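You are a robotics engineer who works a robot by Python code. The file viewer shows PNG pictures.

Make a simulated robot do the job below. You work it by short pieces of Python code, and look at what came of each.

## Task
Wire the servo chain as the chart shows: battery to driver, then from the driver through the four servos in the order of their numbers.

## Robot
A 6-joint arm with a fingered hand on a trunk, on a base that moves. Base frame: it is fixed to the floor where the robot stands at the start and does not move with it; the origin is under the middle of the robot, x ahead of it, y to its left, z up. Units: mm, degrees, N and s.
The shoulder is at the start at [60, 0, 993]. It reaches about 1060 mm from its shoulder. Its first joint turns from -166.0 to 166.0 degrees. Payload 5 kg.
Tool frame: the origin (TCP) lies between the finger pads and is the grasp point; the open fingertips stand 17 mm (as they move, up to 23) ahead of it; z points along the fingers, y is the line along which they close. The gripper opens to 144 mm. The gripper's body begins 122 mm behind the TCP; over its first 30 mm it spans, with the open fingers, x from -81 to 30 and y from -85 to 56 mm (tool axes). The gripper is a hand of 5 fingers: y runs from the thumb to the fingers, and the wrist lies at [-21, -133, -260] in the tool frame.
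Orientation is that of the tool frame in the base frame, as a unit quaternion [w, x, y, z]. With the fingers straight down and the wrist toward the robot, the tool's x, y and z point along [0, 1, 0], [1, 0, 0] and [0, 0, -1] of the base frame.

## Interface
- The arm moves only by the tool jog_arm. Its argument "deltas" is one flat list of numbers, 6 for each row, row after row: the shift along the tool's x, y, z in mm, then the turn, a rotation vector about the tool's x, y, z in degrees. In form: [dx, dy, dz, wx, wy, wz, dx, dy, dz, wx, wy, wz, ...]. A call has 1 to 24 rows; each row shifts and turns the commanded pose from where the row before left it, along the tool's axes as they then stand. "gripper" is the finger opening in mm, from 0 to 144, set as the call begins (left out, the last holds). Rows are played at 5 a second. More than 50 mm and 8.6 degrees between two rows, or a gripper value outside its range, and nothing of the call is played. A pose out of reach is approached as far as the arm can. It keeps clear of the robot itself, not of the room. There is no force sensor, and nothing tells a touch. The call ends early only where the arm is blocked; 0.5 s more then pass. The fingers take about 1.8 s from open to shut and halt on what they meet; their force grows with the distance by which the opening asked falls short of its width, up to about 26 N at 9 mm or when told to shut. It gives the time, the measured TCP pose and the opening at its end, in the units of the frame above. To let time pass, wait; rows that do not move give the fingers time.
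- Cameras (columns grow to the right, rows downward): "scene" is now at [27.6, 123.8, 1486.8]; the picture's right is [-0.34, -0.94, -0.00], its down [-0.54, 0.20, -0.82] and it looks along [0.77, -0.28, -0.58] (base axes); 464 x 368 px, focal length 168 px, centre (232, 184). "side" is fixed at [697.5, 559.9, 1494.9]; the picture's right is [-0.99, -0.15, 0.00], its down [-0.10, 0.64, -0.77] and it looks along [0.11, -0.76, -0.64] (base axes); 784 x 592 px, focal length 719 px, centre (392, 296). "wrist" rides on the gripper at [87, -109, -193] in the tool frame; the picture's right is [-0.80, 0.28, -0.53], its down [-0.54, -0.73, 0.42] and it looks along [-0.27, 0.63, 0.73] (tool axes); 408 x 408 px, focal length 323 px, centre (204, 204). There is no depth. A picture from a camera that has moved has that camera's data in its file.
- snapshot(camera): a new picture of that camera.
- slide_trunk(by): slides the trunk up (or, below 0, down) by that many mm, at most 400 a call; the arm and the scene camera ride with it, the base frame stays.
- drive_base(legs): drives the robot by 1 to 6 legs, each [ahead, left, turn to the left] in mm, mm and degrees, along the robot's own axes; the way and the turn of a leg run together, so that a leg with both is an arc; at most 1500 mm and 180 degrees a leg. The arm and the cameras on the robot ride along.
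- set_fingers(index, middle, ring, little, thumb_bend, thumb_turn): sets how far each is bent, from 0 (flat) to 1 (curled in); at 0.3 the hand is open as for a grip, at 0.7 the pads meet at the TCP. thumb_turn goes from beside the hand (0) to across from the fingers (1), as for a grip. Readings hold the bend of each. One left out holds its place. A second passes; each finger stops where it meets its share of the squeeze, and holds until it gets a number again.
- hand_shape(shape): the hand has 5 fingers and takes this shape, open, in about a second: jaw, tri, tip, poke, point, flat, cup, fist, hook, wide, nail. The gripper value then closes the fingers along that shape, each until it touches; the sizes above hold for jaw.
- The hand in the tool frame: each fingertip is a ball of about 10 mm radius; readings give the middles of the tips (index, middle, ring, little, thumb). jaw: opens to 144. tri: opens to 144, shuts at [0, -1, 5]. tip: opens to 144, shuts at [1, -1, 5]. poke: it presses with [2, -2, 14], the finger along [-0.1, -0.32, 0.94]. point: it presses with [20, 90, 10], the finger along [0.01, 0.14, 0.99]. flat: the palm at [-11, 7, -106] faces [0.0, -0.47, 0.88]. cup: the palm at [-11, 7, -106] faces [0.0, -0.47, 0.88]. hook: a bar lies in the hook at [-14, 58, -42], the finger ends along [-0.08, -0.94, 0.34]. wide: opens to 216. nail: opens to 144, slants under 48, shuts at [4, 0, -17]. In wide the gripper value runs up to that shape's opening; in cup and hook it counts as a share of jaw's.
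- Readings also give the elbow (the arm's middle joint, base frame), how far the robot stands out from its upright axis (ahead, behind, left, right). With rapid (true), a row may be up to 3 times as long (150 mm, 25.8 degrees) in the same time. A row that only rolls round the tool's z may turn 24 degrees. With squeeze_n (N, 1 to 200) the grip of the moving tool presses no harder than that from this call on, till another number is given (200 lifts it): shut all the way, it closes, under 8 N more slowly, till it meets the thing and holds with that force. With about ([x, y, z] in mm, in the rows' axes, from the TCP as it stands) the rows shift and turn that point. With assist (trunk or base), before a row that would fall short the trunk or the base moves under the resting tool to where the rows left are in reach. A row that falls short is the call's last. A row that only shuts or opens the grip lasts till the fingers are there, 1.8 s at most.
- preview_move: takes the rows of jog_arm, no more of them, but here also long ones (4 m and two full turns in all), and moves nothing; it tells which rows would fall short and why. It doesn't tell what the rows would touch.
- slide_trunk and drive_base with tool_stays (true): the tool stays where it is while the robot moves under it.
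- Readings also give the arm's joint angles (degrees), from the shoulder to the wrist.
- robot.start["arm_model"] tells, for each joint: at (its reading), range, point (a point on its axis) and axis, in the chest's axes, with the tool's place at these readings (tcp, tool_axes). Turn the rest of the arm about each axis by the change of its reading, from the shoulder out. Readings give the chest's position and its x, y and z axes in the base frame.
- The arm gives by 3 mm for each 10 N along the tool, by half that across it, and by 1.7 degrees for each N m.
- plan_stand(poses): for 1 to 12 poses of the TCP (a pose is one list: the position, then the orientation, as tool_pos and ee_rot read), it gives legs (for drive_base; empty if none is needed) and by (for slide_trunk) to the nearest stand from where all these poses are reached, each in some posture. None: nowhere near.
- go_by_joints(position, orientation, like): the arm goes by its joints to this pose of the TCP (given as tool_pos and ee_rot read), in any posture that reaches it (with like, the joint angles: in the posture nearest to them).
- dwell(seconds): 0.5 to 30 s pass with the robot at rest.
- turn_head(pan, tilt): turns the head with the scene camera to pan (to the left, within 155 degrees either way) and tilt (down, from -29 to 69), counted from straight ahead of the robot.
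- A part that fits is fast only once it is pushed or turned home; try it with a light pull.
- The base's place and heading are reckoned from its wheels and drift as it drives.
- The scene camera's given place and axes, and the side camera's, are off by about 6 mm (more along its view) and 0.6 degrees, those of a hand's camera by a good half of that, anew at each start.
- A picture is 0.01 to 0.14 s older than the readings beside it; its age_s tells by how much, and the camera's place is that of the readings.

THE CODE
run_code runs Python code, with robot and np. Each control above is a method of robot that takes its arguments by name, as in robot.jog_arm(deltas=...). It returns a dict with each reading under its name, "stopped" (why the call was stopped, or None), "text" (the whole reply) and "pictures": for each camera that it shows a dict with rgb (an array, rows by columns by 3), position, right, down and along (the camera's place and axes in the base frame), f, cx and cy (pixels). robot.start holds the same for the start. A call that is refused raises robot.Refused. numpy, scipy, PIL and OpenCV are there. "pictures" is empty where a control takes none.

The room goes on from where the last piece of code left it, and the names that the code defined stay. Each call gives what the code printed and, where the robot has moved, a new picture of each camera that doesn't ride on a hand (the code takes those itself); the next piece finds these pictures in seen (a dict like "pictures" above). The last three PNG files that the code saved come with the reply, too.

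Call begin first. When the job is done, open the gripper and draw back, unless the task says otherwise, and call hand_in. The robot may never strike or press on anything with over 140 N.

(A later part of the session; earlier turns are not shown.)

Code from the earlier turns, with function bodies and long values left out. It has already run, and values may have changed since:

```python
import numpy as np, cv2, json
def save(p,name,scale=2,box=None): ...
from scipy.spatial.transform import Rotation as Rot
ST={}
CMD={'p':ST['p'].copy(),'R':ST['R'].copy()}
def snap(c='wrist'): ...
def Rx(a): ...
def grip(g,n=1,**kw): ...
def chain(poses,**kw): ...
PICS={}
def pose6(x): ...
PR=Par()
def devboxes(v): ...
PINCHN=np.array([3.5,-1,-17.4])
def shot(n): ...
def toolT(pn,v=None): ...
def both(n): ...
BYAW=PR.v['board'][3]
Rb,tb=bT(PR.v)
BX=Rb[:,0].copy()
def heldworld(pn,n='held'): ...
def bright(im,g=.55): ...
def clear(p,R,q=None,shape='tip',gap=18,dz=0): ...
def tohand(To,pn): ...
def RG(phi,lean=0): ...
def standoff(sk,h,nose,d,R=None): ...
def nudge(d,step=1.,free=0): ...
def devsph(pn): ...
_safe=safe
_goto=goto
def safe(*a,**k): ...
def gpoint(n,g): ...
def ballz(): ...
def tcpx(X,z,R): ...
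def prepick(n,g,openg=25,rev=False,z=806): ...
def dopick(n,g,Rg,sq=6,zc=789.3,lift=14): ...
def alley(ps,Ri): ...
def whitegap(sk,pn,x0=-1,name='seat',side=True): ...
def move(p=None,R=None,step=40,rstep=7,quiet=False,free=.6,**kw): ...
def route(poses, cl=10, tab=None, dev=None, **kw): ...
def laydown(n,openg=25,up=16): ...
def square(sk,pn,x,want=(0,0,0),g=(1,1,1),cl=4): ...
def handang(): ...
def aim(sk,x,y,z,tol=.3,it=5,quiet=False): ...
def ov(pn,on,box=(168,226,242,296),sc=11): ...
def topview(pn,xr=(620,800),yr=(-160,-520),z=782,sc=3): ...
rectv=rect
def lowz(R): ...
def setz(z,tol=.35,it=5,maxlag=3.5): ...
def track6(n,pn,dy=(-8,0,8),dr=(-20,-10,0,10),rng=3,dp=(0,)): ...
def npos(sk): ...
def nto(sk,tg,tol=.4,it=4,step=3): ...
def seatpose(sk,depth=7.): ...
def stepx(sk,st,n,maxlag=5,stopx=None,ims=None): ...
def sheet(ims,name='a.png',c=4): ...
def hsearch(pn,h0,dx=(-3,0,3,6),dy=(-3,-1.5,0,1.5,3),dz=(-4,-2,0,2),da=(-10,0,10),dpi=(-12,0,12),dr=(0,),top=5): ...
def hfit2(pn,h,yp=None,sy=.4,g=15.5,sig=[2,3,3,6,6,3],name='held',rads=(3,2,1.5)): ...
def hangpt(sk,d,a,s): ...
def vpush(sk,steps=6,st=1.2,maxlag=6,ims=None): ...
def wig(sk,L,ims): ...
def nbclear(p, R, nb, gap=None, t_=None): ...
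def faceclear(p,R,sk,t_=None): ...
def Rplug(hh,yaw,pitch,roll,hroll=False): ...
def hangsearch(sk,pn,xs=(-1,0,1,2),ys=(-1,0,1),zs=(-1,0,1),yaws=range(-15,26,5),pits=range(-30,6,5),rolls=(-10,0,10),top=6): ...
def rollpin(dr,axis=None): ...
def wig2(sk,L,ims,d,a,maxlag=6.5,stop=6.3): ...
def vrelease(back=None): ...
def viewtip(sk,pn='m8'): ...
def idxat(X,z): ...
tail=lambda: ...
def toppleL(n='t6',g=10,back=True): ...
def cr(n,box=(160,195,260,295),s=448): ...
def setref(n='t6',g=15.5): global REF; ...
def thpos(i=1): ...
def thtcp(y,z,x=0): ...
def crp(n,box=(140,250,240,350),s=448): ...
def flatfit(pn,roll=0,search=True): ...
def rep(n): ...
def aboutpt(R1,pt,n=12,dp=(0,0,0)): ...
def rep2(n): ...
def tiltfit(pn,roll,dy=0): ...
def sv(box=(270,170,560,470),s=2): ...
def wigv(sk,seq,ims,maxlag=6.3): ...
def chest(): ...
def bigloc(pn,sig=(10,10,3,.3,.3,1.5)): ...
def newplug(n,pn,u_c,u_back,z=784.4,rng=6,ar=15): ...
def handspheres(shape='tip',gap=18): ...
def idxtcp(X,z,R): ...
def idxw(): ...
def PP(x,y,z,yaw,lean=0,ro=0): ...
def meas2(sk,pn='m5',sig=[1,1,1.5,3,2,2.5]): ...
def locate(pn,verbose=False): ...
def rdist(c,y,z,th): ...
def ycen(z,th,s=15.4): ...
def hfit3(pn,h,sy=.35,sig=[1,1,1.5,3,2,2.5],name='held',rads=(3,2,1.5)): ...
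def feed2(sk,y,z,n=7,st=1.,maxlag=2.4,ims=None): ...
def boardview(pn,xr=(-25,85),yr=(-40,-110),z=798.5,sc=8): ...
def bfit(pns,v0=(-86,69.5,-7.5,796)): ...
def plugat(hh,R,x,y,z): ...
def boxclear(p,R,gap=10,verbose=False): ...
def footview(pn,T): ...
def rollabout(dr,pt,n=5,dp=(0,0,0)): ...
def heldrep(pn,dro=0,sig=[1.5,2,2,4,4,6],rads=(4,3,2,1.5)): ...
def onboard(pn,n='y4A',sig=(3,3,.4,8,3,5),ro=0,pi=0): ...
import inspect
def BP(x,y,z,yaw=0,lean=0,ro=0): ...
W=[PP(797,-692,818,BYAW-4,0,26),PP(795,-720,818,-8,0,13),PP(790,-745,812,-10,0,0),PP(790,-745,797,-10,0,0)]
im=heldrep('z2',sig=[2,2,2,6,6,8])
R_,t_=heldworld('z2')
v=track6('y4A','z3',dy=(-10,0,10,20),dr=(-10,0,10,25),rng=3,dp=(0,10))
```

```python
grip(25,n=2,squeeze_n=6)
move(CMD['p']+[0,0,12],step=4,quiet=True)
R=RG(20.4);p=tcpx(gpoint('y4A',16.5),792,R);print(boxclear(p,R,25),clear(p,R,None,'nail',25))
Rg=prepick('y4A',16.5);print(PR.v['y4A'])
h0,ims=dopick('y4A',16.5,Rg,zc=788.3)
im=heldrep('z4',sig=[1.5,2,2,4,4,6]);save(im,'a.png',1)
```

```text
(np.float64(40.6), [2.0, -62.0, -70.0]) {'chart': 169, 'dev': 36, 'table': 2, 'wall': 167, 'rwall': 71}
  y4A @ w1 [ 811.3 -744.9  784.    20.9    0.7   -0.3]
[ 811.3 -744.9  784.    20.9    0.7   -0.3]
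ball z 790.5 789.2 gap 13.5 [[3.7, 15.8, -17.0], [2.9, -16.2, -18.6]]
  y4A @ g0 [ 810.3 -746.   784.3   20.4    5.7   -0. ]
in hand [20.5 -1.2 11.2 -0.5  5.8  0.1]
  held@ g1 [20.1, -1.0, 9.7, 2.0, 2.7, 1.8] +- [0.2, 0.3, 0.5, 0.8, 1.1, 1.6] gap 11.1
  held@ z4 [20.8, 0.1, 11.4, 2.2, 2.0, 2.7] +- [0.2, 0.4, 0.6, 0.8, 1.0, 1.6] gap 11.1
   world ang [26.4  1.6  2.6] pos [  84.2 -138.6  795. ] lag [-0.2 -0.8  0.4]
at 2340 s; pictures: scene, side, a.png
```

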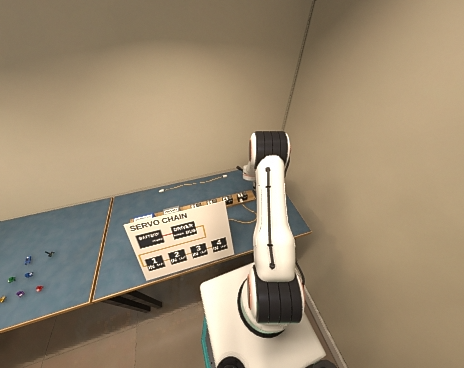

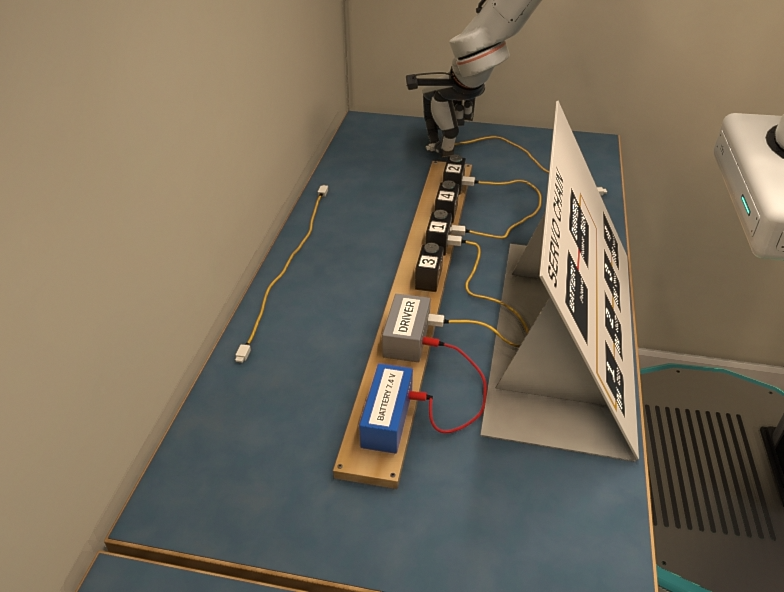

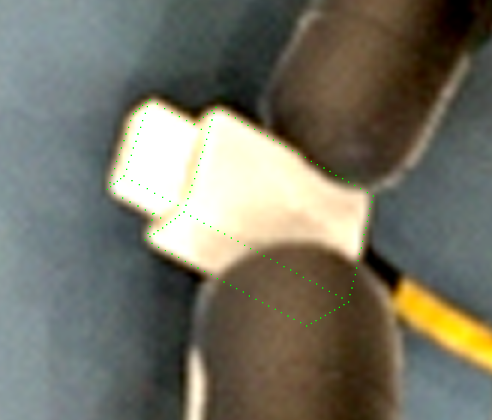

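```python
grip(0,n=2,squeeze_n=8)
hh=PR.v['held'].copy();sk='s4in'
Ri=Rplug(hh,0,0,0,hroll=True);ps=standoff(sk,hh,7,11,Ri)
print(ps,handang() if False else '',[clear(p,R,None,'nail',11) for p,R in alley(ps,Ri)])
ims=[]
for W in [[PP(795,-750,860,15),PP(790,-720,930,5)],[PP(775,-630,950,-3)],[PP(750,-540,940,-3,-8)]]:
    safe(W,cl=5,step=15,rstep=4);ims.append(sv((380,100,660,290),3))
sheet(ims,'a.png',2)
```

```text
[ 702.8 -490.2  805.2]  [{'chart': 52, 'dev': 54, 'table': 116, 'wall': 165, 'rwall': 334}, {'chart': 38, 'dev': 24, 'table': 67, 'wall': 199, 'rwall': 333}, {'chart': 15, 'dev': 22, 'table': 32, 'wall': 218, 'rwall': 334}]
at [ 786.5 -722.9  913.3] err [-0.1 -1.6  0.7] [-0.   0.1  0. ] gap 11.0 J [14.6, 36.9, 0.0, 97.9, -67.1, 52.5, 95.2]
at [ 772.3 -629.   932.4] err [ 0.8  1.8 -0.2] [-0.2 -0.3  0.3] gap 11.0 J [4.6, 33.0, 0.0, 101.2, -65.2, 64.3, 102.2]
at [ 748.3 -540.8  923. ] err [-0.6  0.1  0.7] [ 0.2  0.2 -0.3] gap 11.0 J [-5.1, 27.8, 0.0, 112.6, -67.4, 59.8, 122.2]
at 2347 s; pictures: scene, side, a.png
```

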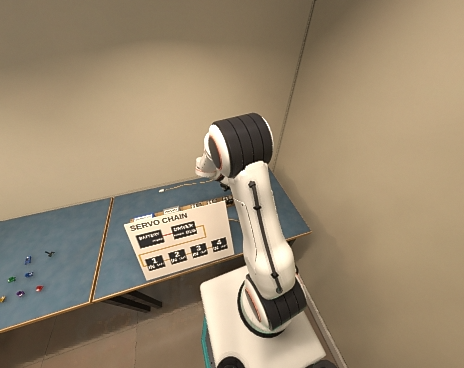

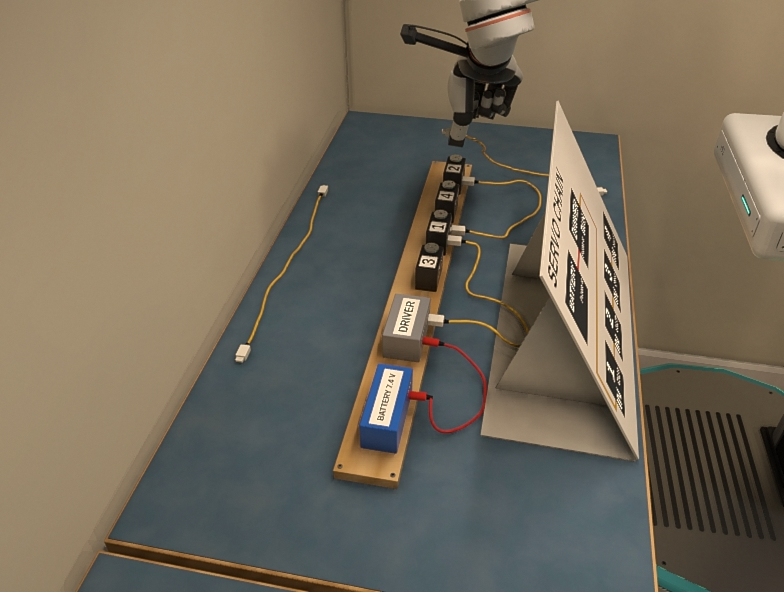

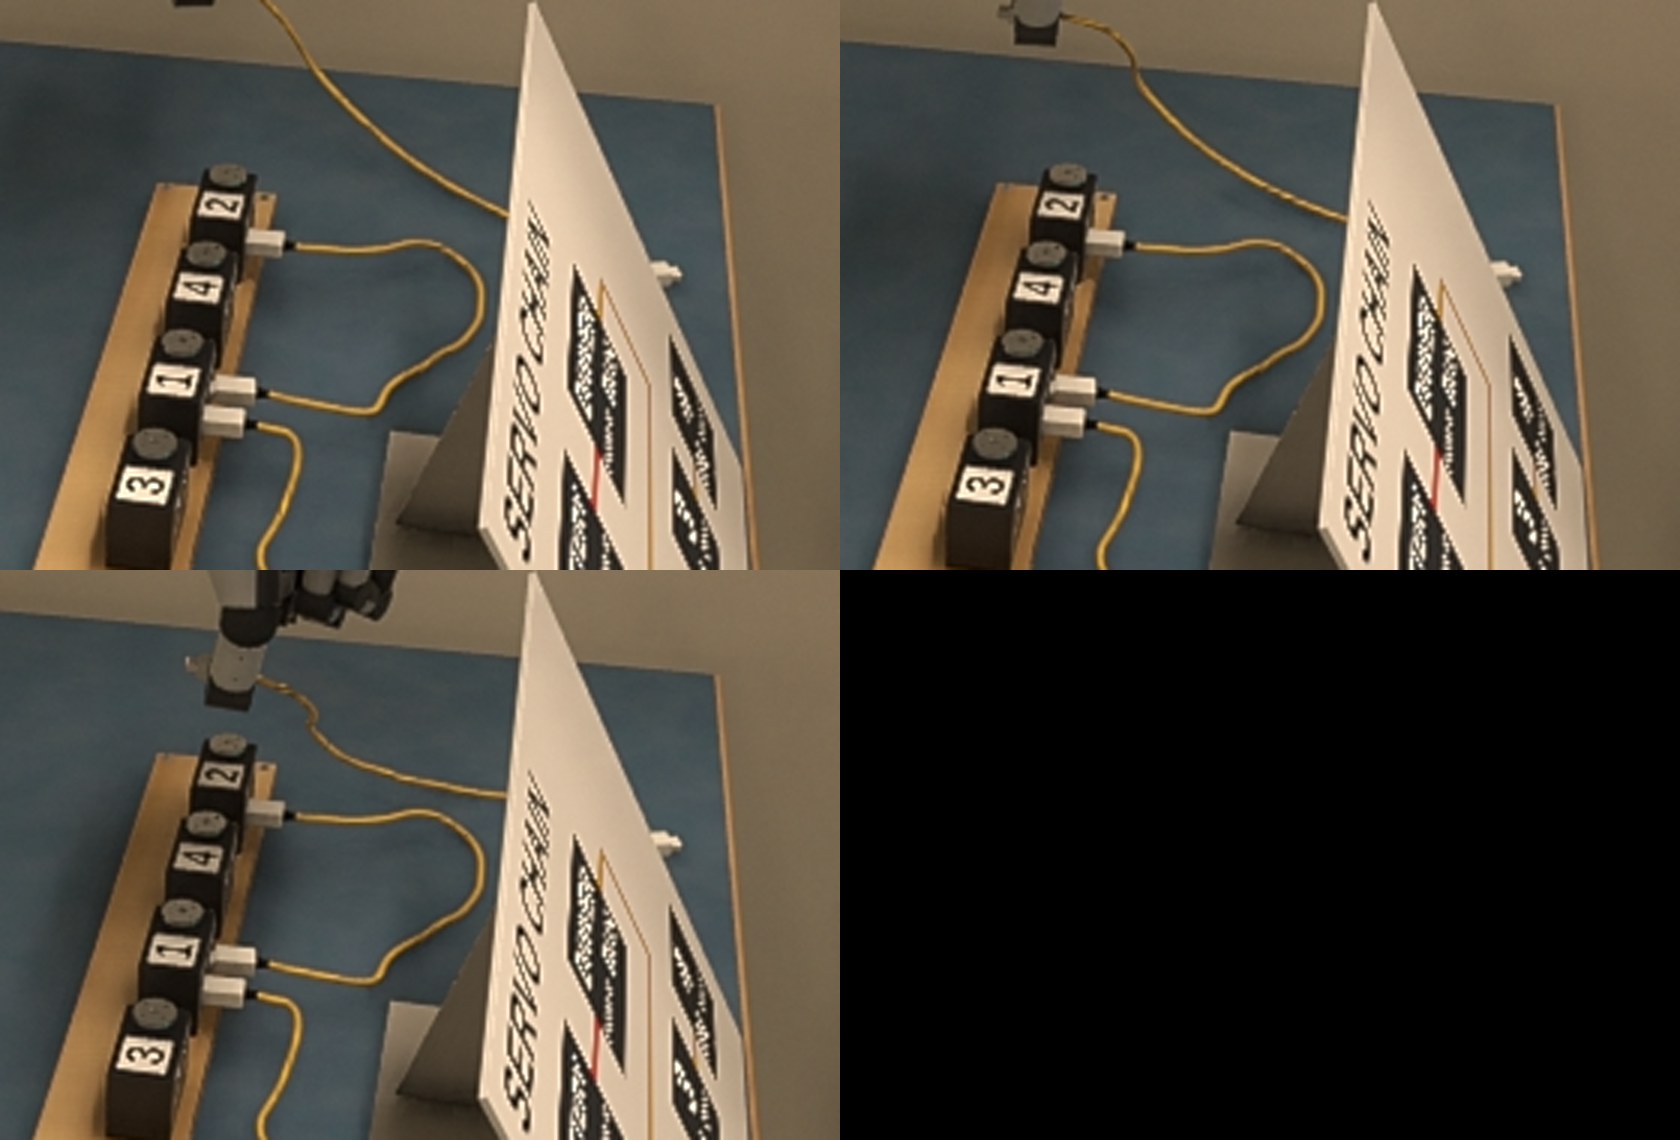

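```python
im0=heldrep('z5',sig=[1.5,2,2,4,4,6]);hh=PR.v['held'].copy()
Ri=Rplug(hh,0,1.5,0,hroll=True);ps=standoff(sk,hh,7,11,Ri);A=alley(ps,Ri)
print([clear(p,R,None,'nail',11) for p,R in A])
safe(A,cl=4,step=10,rstep=3)
im=meas2(sk,'z6');im1=heldrep('z6b')
sheet([im0,im1],'a.png',2);save(PICS['z6']['rgb'],'b.png',2)
```

```text
held@ z5 [21.6, 0.2, 12.4, 1.6, 1.5, 6.6] +- [0.3, 0.4, 0.7, 1.1, 1.2, 1.5] gap 11.0
   world ang [ 1.5 -6.3  6.7] pos [ 28.4  62.8 937. ] lag [-0.2  0.   0.3]
[{'chart': 55, 'dev': 51, 'table': 113, 'wall': 162, 'rwall': 337}, {'chart': 42, 'dev': 24, 'table': 63, 'wall': 195, 'rwall': 336}, {'chart': 20, 'dev': 21, 'table': 29, 'wall': 214, 'rwall': 337}]
at [ 701.5 -490.2  803.8] err [ 0.   1.2 -1.5] [-0.   0.2  0.1] gap 10.5 J [-14.1, 45.1, 0.0, 108.2, -69.6, 66.6, 131.0]
  held@ z6 [21.4, -0.1, 11.4, 0.9, 2.0, 6.3] +- [0.3, 0.4, 0.6, 0.9, 1.2, 1.5] gap 10.5
plug angles vs board [-0.7  2.4  0.1] tip [-12.2   3.   -1. ] dp [-0.4  1.5  1.   0.3  0.1 -0. ]
  held@ z6b [21.1, -0.4, 11.0, -0.6, 3.8, 6.3] +- [0.3, 0.4, 0.7, 1.0, 1.4, 1.8] gap 10.5
   world ang [-2.4  4.  -0.3] pos [-19.5 110.4 815.5] lag [-0.   0.5 -0.6]
at 2353 s; pictures: scene, side, a.png, b.png
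```

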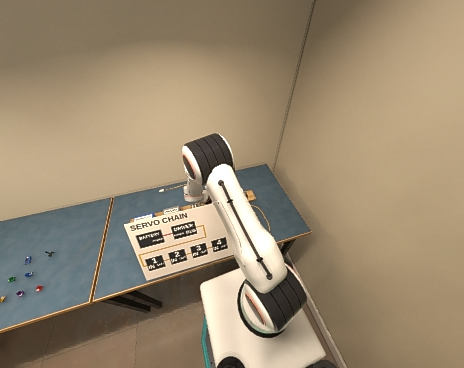

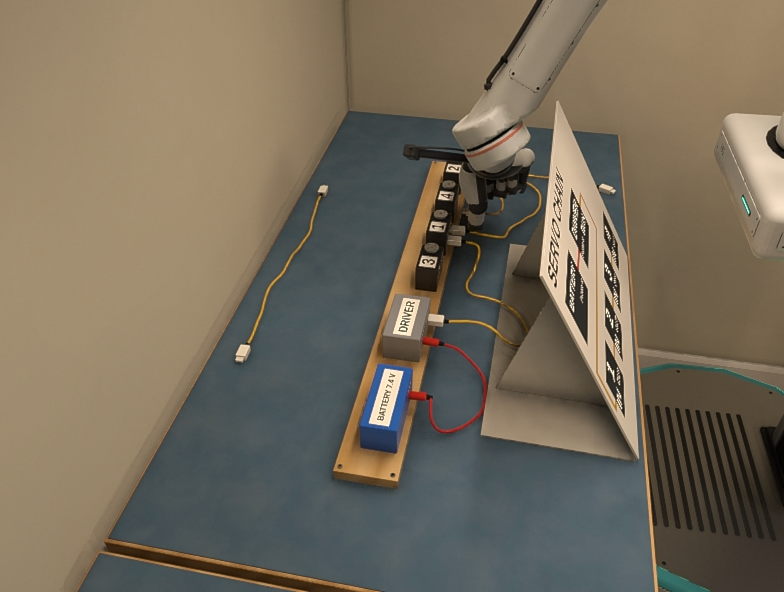

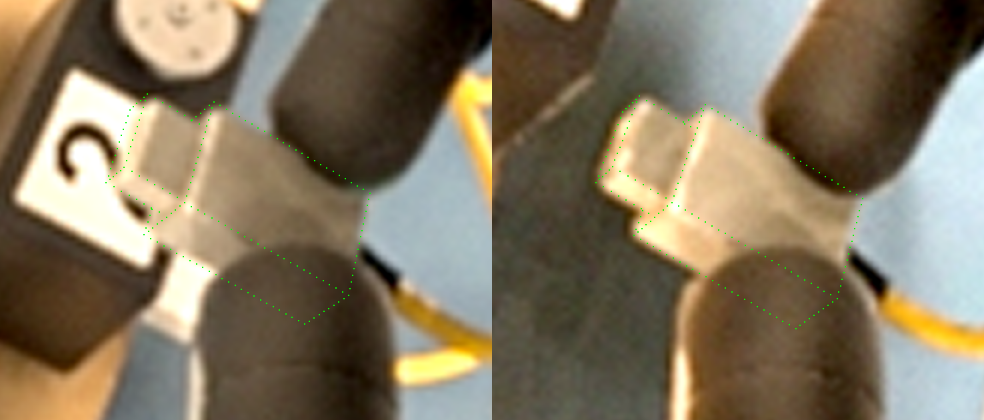

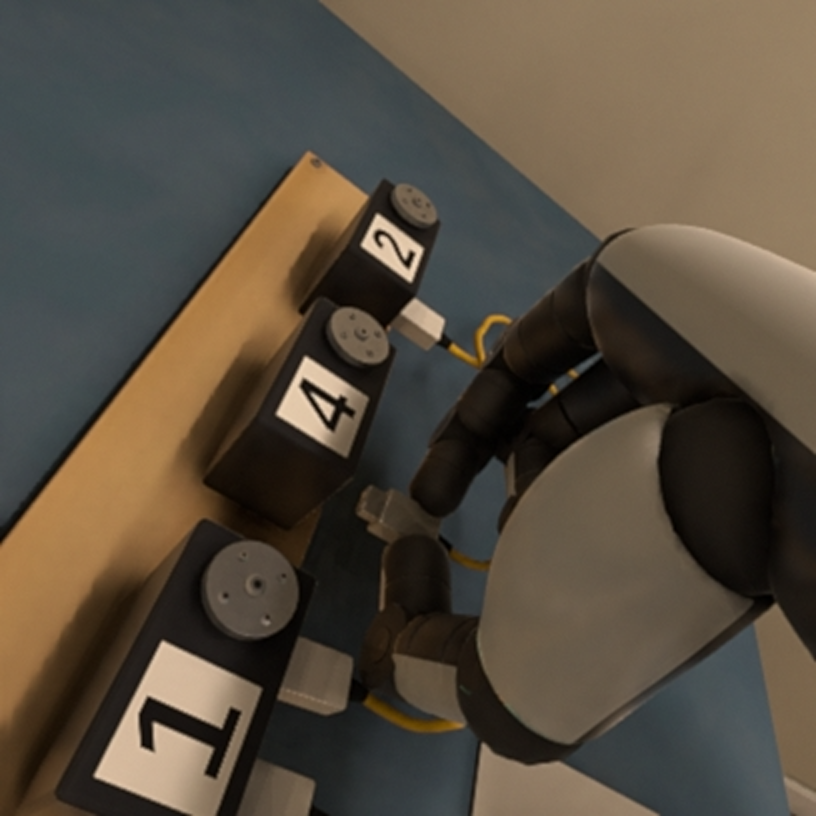

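```python
P=PICS['z6'];Rt,t=toolT('z6');print(np.round(np.c_[(P['sph'][:,:3]-t)@Rt,P['sph'][:,3]],1))
save(bright(PICS['z6']['rgb'],.6),'a.png',5,box=(120,230,280,408))
```

```text
[[  4.4 -15.1 -17.   11.5]
 [  4.6  15.2 -15.1  10. ]
 [  4.4 -21.5 -19.5  11.9]
 [  4.6  20.4 -16.7  10.3]
 [  4.4 -27.9 -22.1  12.3]
 [  4.6  25.6 -18.3  10.6]
 [  4.4 -34.3 -24.7  12.7]
 [  4.6  30.8 -20.   10.9]
 [  4.4 -40.7 -27.3  13.1]
 [  4.6  36.  -21.6  11.2]
 [  4.4 -47.1 -29.8  13.5]
 [  4.6  41.2 -23.2  11.5]
 [  4.4 -47.1 -29.8  14. ]
 [  4.4 -49.2 -41.1  14.8]
 [  4.3 -51.2 -52.3  15.5]
 [  4.3 -53.3 -63.6  16.2]
 [  4.3 -55.3 -74.8  17. ]]
at 2353 s; pictures: a.png
```

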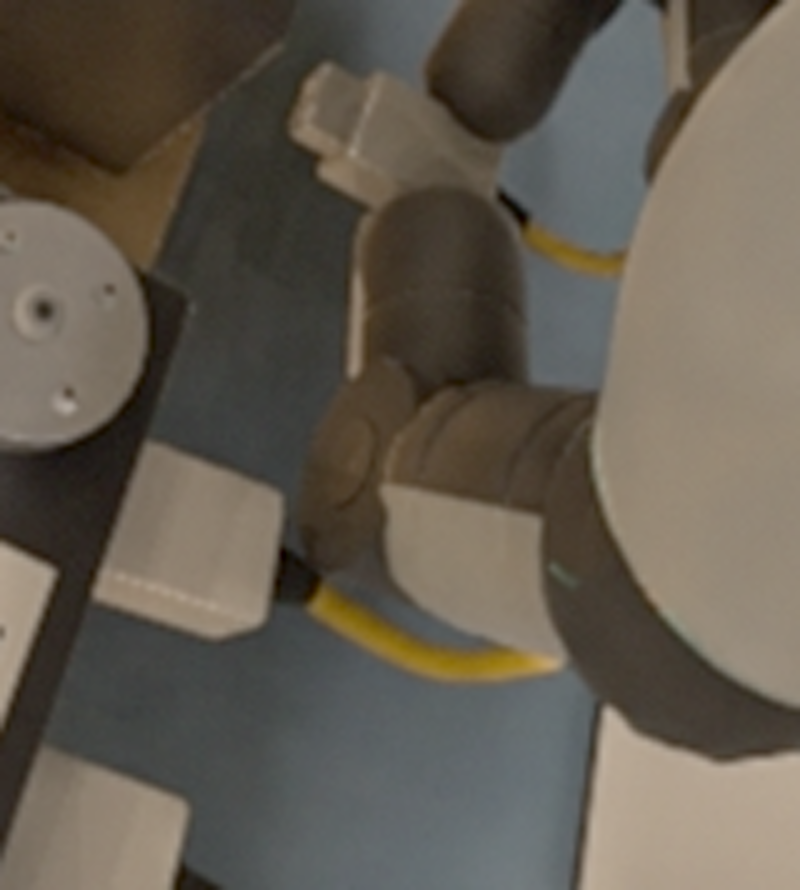

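```python
PR.v['held']=np.array([21.3,-.2,11.3,.3,2.8,6.3])
both('z7');locate('z7');devsph('z7')
square(sk,'z7',-9,want=(0,1,3.3));print(handang(),nbclear(CMD['p']+BX*16,CMD['R'],'s1out'))
aim(sk,-7,0,.2)
im=meas2(sk,'z8');im1=hfit3('z8',PR.v['held'].copy())
R_,t_=heldworld('z8');print(np.round(Rot.from_matrix(Rb.T@R_).as_euler('ZYX',degrees=True),1))
aim(sk,-3.5,0,.2);aim(sk,-1.8,0,.2)
ims=[];feed2(sk,0,.2,ims=ims)
sheet(ims,'a.png',4);save(im1,'b.png',1)
```

```text
square {'chart': 12, 'dev': 21, 'table': 31, 'wall': 220, 'rwall': 331}
[-0.2 -2.4 -3.2] 2.7
aim [-7.3 -0.4  0.7] tries 5 lag [ 0.9 -0.2 -0.1]
  held@ z8 [21.2, -0.2, 11.2, 0.7, 2.4, 5.3] +- [0.3, 0.4, 0.6, 1.0, 1.3, 1.4] gap 10.6
plug angles vs board [0.3 0.4 2.4] tip [-7.4 -0.4  0.6] dp [-0.3  0.9 -0.4  0.2  0.1 -0.1]
  held@ z8 [21.3, -0.1, 11.4, 0.6, 2.3, 4.9] +- [0.3, 0.4, 0.6, 0.9, 1.2, 1.4] gap 10.6
[0.2 0.3 2.1]
aim [-3.4 -0.1  0.3] tries 5 lag [ 1.2 -0.8  1.1]
aim [-1.2  0.1  0.2] tries 5 lag [ 0.4 -0.5  0.7]
k430 pinch [-25.7   1.8   5.7] tip [-0.7  0.4  0.4] lag [-0.3 -0.   0.6] gap 9.9
k431 pinch [-24.7   1.5   5.1] tip [ 0.3  0.1 -0.2] lag [-0.2 -0.7 -0.4] gap 9.9
k432 pinch [-23.9   1.    5.2] tip [ 1.1 -0.5 -0.1] lag [-0.3 -0.   1. ] gap 9.8
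k433 pinch [-23.5   1.2   5.3] tip [ 1.5 -0.2  0. ] lag [-1.1 -0.6  0.8] gap 9.8
k434 pinch [-22.6   1.5   5.9] tip [2.3 0.  0.6] lag [ 0.7 -0.5  0.6] gap 9.8
k435 pinch [-21.7   1.7   6.2] tip [3.2 0.3 0.9] lag [-2.1 -1.   1.9] gap 9.8
k436 pinch [-21.2   1.7   5.9] tip [3.8 0.2 0.6] lag [-1.4  0.3  0.7] gap 9.8
at 2366 s; pictures: scene, side, a.png, b.png
```

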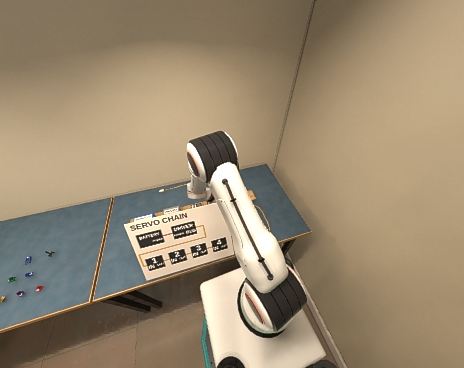

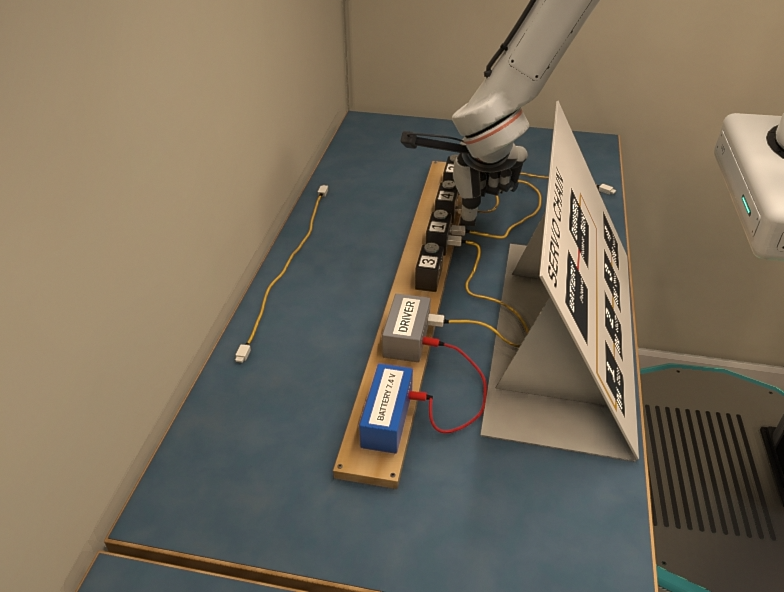

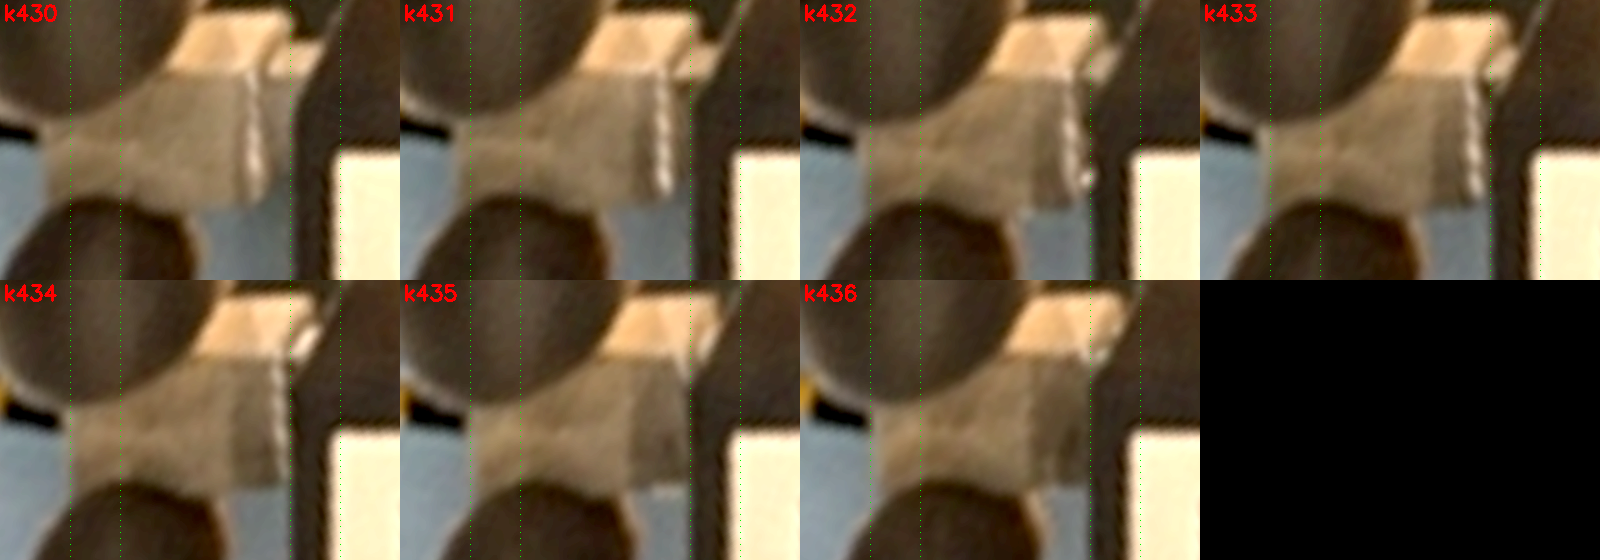

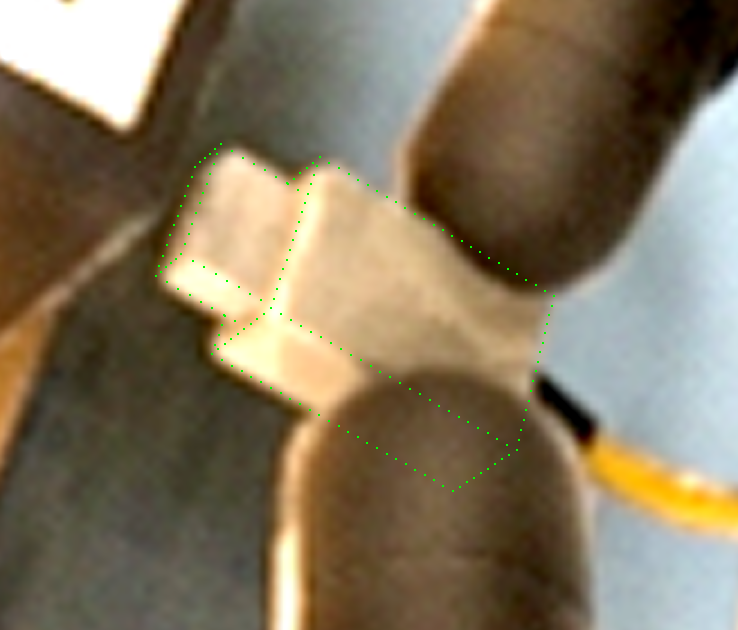

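```python
grip(0,n=2,squeeze_n=13)
ims=[];wigv(sk,[[1,0,0],[1,0,0],[1,0,0],[1,0,0],[1,0,0]],ims,maxlag=4.5)
sheet(ims,'a.png',4)
```

```text
k437 [1, 0, 0] pinch [-20.9   1.6   6. ] lag [-2.  -0.1  1. ] gap 10.0
k438 [1, 0, 0] pinch [-20.5   1.2   6. ] lag [-2.7 -1.1  0.2] gap 10.0
k439 [1, 0, 0] pinch [-19.5   1.1   6. ] lag [-2.1 -0.9  1.1] gap 9.9
k440 [1, 0, 0] pinch [-19.1   1.    6.1] lag [-2.7 -0.6  0.6] gap 9.9
k441 [1, 0, 0] pinch [-18.2   1.2   6.3] lag [-3.  -0.3  1. ] gap 9.9
at 2368 s; pictures: scene, side, a.png
```

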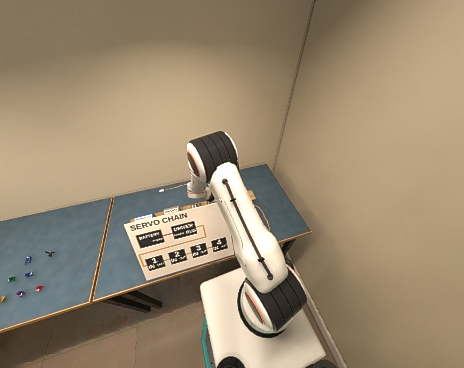

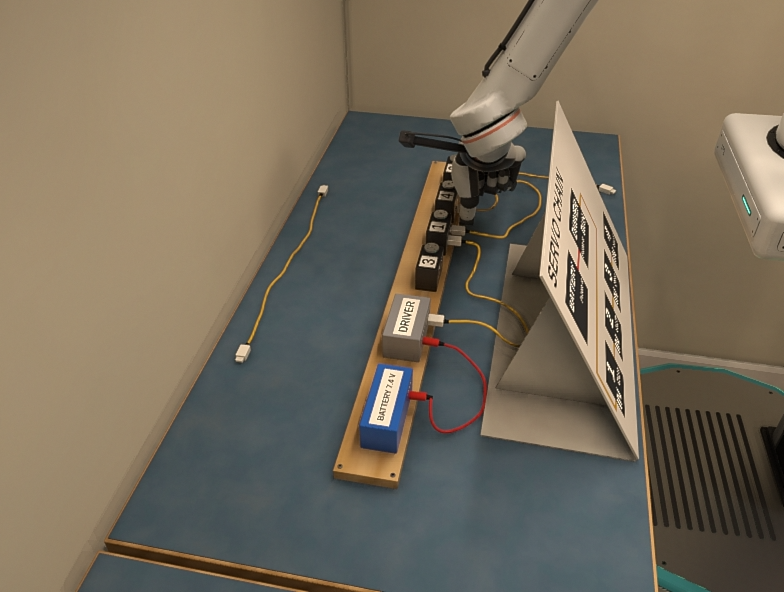

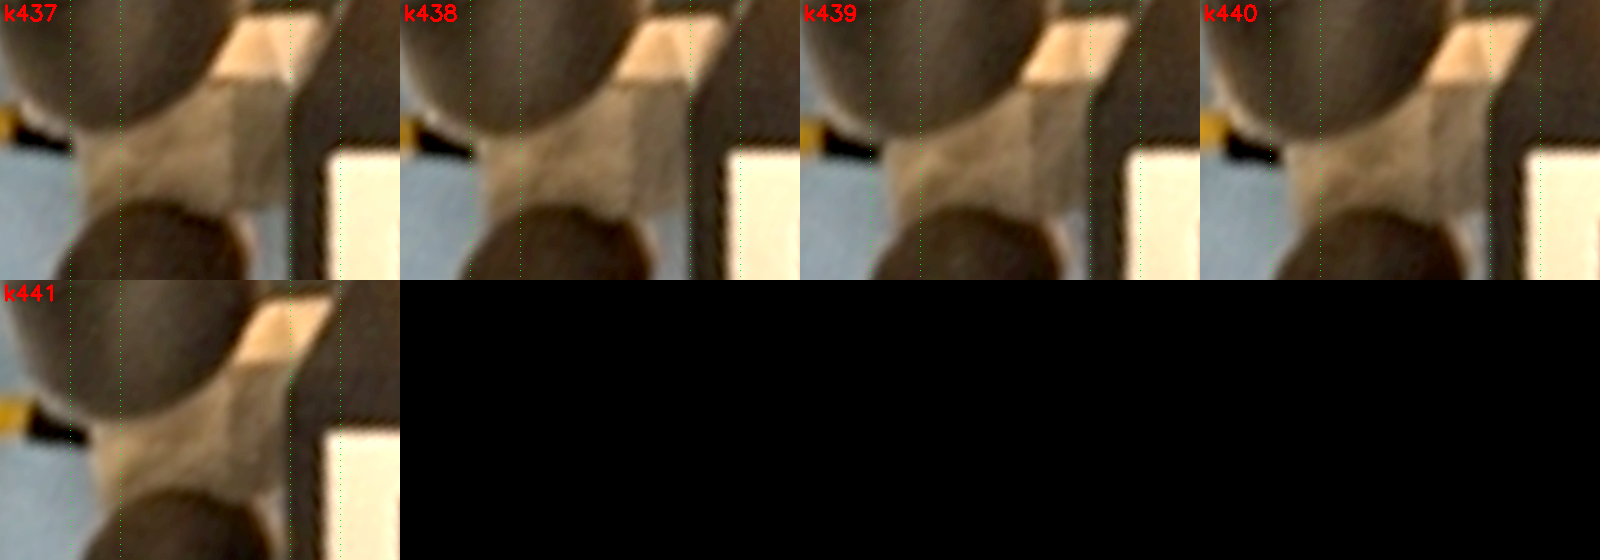

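```python
ims=[];wigv(sk,[[1,0,0]],ims,maxlag=4.5)
wigv(sk,[[-1.5,0,0],[-1.5,0,0]],ims)
grip(17,n=2);pn,q=npos(sk);print(q,ST['r']['finger_gap']);ims.append(rectv(pn,sk))
sheet(ims,'a.png',4)
d,ims2=whitegap(sk,pn,-2);save(ims2[0],'b.png',1)
```

```text
k442 [1, 0, 0] pinch [-17.1   1.4   6.8] lag [-2.2 -1.3  1.2] gap 9.0
k443 [-1.5, 0, 0] pinch [-15.9   2.    6.7] lag [-0.9 -1.   1.1] gap 9.0
k444 [-1.5, 0, 0] pinch [-16.2   1.9   6.7] lag [-1.1 -0.   0.6] gap 9.6
[-16.6   1.6   6. ] 16.0
   s4in shoulder [-0.35, 0.1, 0.02] yaw,pitch,roll [3.6, 2.1, -0.1]
at 2372 s; pictures: scene, side, a.png, b.png
```

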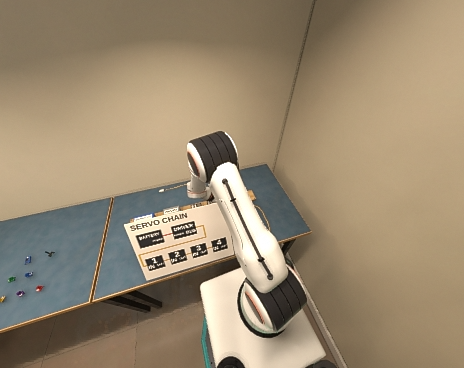

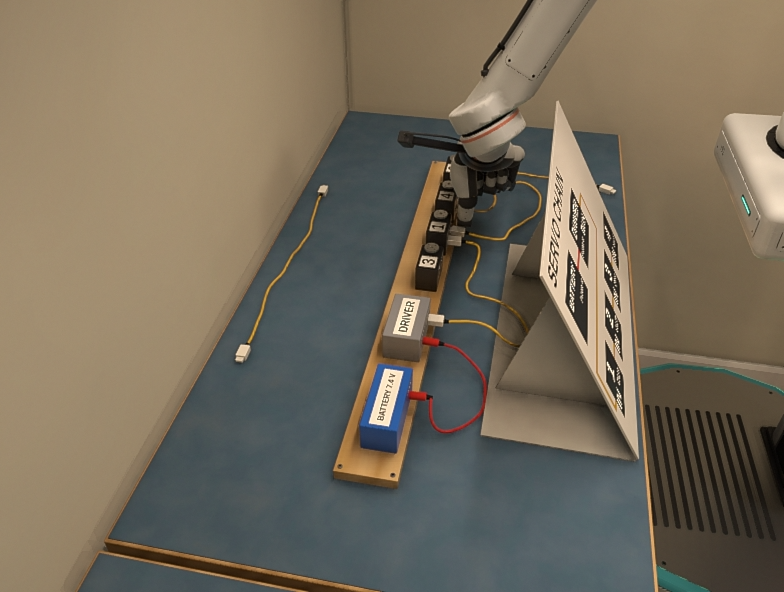

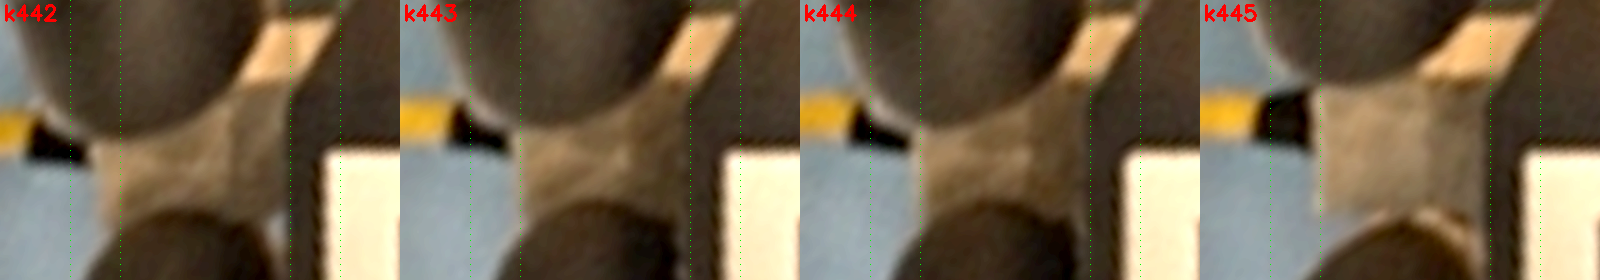

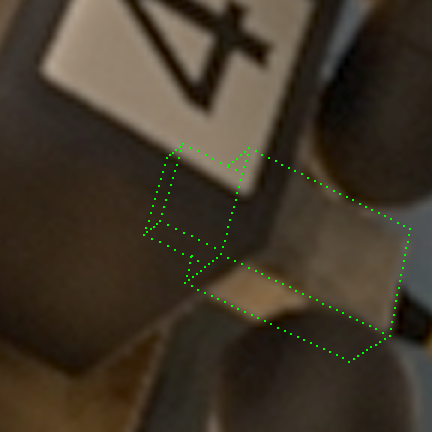

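```python
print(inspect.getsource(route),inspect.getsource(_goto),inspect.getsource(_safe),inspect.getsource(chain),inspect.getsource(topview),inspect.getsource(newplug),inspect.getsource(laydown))
grip(20,n=2);nudge([0,0,6],3);nudge([-3,0,14],5)
safe([PP(725,-505,890,BYAW,-6),PP(720,-560,930,10,-5),PP(680,-660,960,40),PP(640,-690,980,70)],cl=4,step=20,rstep=5)
both('z9');save(PICS['z9']['rgb'],'a.png',2)
```

```text
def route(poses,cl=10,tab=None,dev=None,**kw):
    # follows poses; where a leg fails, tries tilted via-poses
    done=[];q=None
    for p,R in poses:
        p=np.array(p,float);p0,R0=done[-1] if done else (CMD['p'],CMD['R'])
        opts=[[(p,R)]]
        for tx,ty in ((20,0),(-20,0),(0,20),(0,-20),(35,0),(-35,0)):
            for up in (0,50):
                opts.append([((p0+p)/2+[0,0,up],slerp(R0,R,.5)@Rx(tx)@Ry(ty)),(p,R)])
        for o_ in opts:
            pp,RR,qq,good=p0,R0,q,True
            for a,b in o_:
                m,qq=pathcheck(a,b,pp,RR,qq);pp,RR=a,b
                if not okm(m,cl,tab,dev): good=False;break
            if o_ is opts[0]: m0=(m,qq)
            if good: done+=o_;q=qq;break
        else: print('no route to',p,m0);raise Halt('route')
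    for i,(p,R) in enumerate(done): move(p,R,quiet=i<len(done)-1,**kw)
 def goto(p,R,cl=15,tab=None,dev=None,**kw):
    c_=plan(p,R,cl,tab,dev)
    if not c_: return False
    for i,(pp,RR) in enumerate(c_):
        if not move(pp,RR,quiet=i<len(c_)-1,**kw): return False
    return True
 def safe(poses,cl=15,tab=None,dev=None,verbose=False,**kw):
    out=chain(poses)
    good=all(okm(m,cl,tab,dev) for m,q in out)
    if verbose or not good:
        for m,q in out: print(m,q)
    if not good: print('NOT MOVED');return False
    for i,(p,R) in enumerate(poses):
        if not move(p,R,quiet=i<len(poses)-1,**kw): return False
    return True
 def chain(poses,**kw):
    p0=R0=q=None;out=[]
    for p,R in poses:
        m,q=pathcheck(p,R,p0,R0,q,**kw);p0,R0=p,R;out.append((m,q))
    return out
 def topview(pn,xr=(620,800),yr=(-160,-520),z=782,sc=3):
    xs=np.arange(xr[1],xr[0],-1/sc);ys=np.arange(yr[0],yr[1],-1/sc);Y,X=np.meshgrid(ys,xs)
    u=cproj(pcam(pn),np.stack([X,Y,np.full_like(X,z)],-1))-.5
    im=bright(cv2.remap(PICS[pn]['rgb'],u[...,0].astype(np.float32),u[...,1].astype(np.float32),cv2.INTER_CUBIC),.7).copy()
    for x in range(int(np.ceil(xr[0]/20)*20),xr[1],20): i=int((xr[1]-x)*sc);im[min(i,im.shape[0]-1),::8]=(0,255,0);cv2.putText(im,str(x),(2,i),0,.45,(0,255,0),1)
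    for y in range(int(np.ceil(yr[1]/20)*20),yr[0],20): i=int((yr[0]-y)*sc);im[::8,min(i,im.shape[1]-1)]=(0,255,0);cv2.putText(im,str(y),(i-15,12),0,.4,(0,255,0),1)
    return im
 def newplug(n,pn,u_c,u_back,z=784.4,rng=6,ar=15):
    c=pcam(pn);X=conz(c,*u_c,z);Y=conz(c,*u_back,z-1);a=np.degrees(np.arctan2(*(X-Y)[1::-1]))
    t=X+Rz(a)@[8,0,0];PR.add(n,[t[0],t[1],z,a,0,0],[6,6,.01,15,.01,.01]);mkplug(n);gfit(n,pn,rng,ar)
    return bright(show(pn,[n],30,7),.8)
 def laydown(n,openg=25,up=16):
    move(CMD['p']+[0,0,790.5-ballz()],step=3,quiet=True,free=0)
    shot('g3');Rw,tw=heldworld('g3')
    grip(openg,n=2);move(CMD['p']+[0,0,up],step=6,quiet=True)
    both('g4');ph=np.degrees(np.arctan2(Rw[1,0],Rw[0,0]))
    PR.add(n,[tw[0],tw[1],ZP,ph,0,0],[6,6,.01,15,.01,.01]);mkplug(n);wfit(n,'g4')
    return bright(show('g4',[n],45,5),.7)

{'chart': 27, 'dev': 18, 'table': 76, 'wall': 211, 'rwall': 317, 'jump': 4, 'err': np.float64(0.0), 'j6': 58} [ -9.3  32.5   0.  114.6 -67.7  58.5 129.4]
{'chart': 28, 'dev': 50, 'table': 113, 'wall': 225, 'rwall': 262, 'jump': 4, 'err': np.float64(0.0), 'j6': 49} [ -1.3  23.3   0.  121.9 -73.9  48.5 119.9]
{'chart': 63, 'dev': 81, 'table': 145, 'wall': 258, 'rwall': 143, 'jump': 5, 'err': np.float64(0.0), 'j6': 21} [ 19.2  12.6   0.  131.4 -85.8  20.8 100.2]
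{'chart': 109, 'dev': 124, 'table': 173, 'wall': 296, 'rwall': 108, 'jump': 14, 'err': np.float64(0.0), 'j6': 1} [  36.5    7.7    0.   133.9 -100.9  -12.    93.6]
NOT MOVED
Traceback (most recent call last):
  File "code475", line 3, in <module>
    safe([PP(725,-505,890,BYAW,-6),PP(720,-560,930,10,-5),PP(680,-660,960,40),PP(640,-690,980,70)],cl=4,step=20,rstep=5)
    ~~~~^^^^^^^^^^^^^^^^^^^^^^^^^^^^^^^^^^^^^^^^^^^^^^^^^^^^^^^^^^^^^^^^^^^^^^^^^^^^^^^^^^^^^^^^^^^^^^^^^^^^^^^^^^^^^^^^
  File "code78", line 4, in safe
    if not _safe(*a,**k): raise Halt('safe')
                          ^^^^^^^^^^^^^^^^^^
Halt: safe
at 2375 s; pictures: scene, side
```

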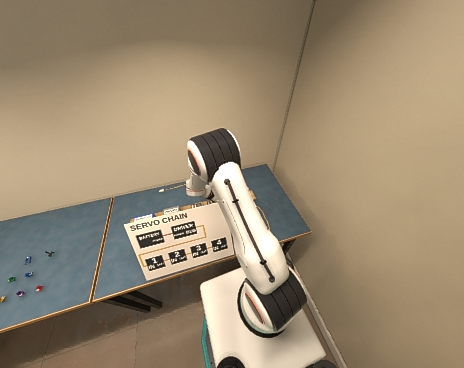

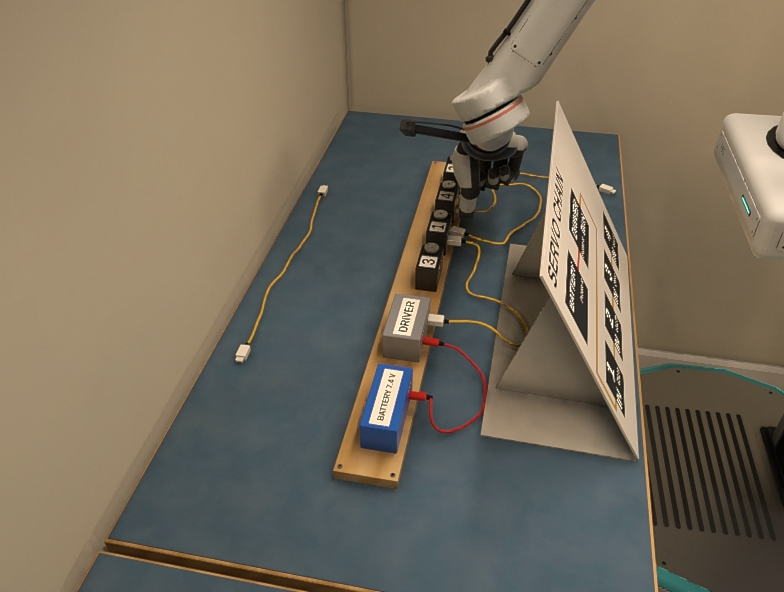

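```python
safe([PP(725,-505,890,BYAW,-6),PP(740,-520,960,BYAW,-8),PP(800,-420,1000,0,-5)],cl=4,step=20,rstep=5)
both('z9');save(PICS['z9']['rgb'],'a.png',2)
save(sv((400,120,660,300),5),'b.png',1)
S=snap('scene');PICS['C9']=S;save(S['rgb'],'c.png',8,box=(200,150,330,260))
```

```text
at [ 797.6 -421.3  983.7] err [-0.4 -0.3  1.3] [ 0. -0. -0.] gap 20.0 J [-16.6, 30.8, 0.0, 96.5, -62.9, 78.3, 107.5]
at 2379 s; pictures: scene, side, a.png, b.png, c.png
```

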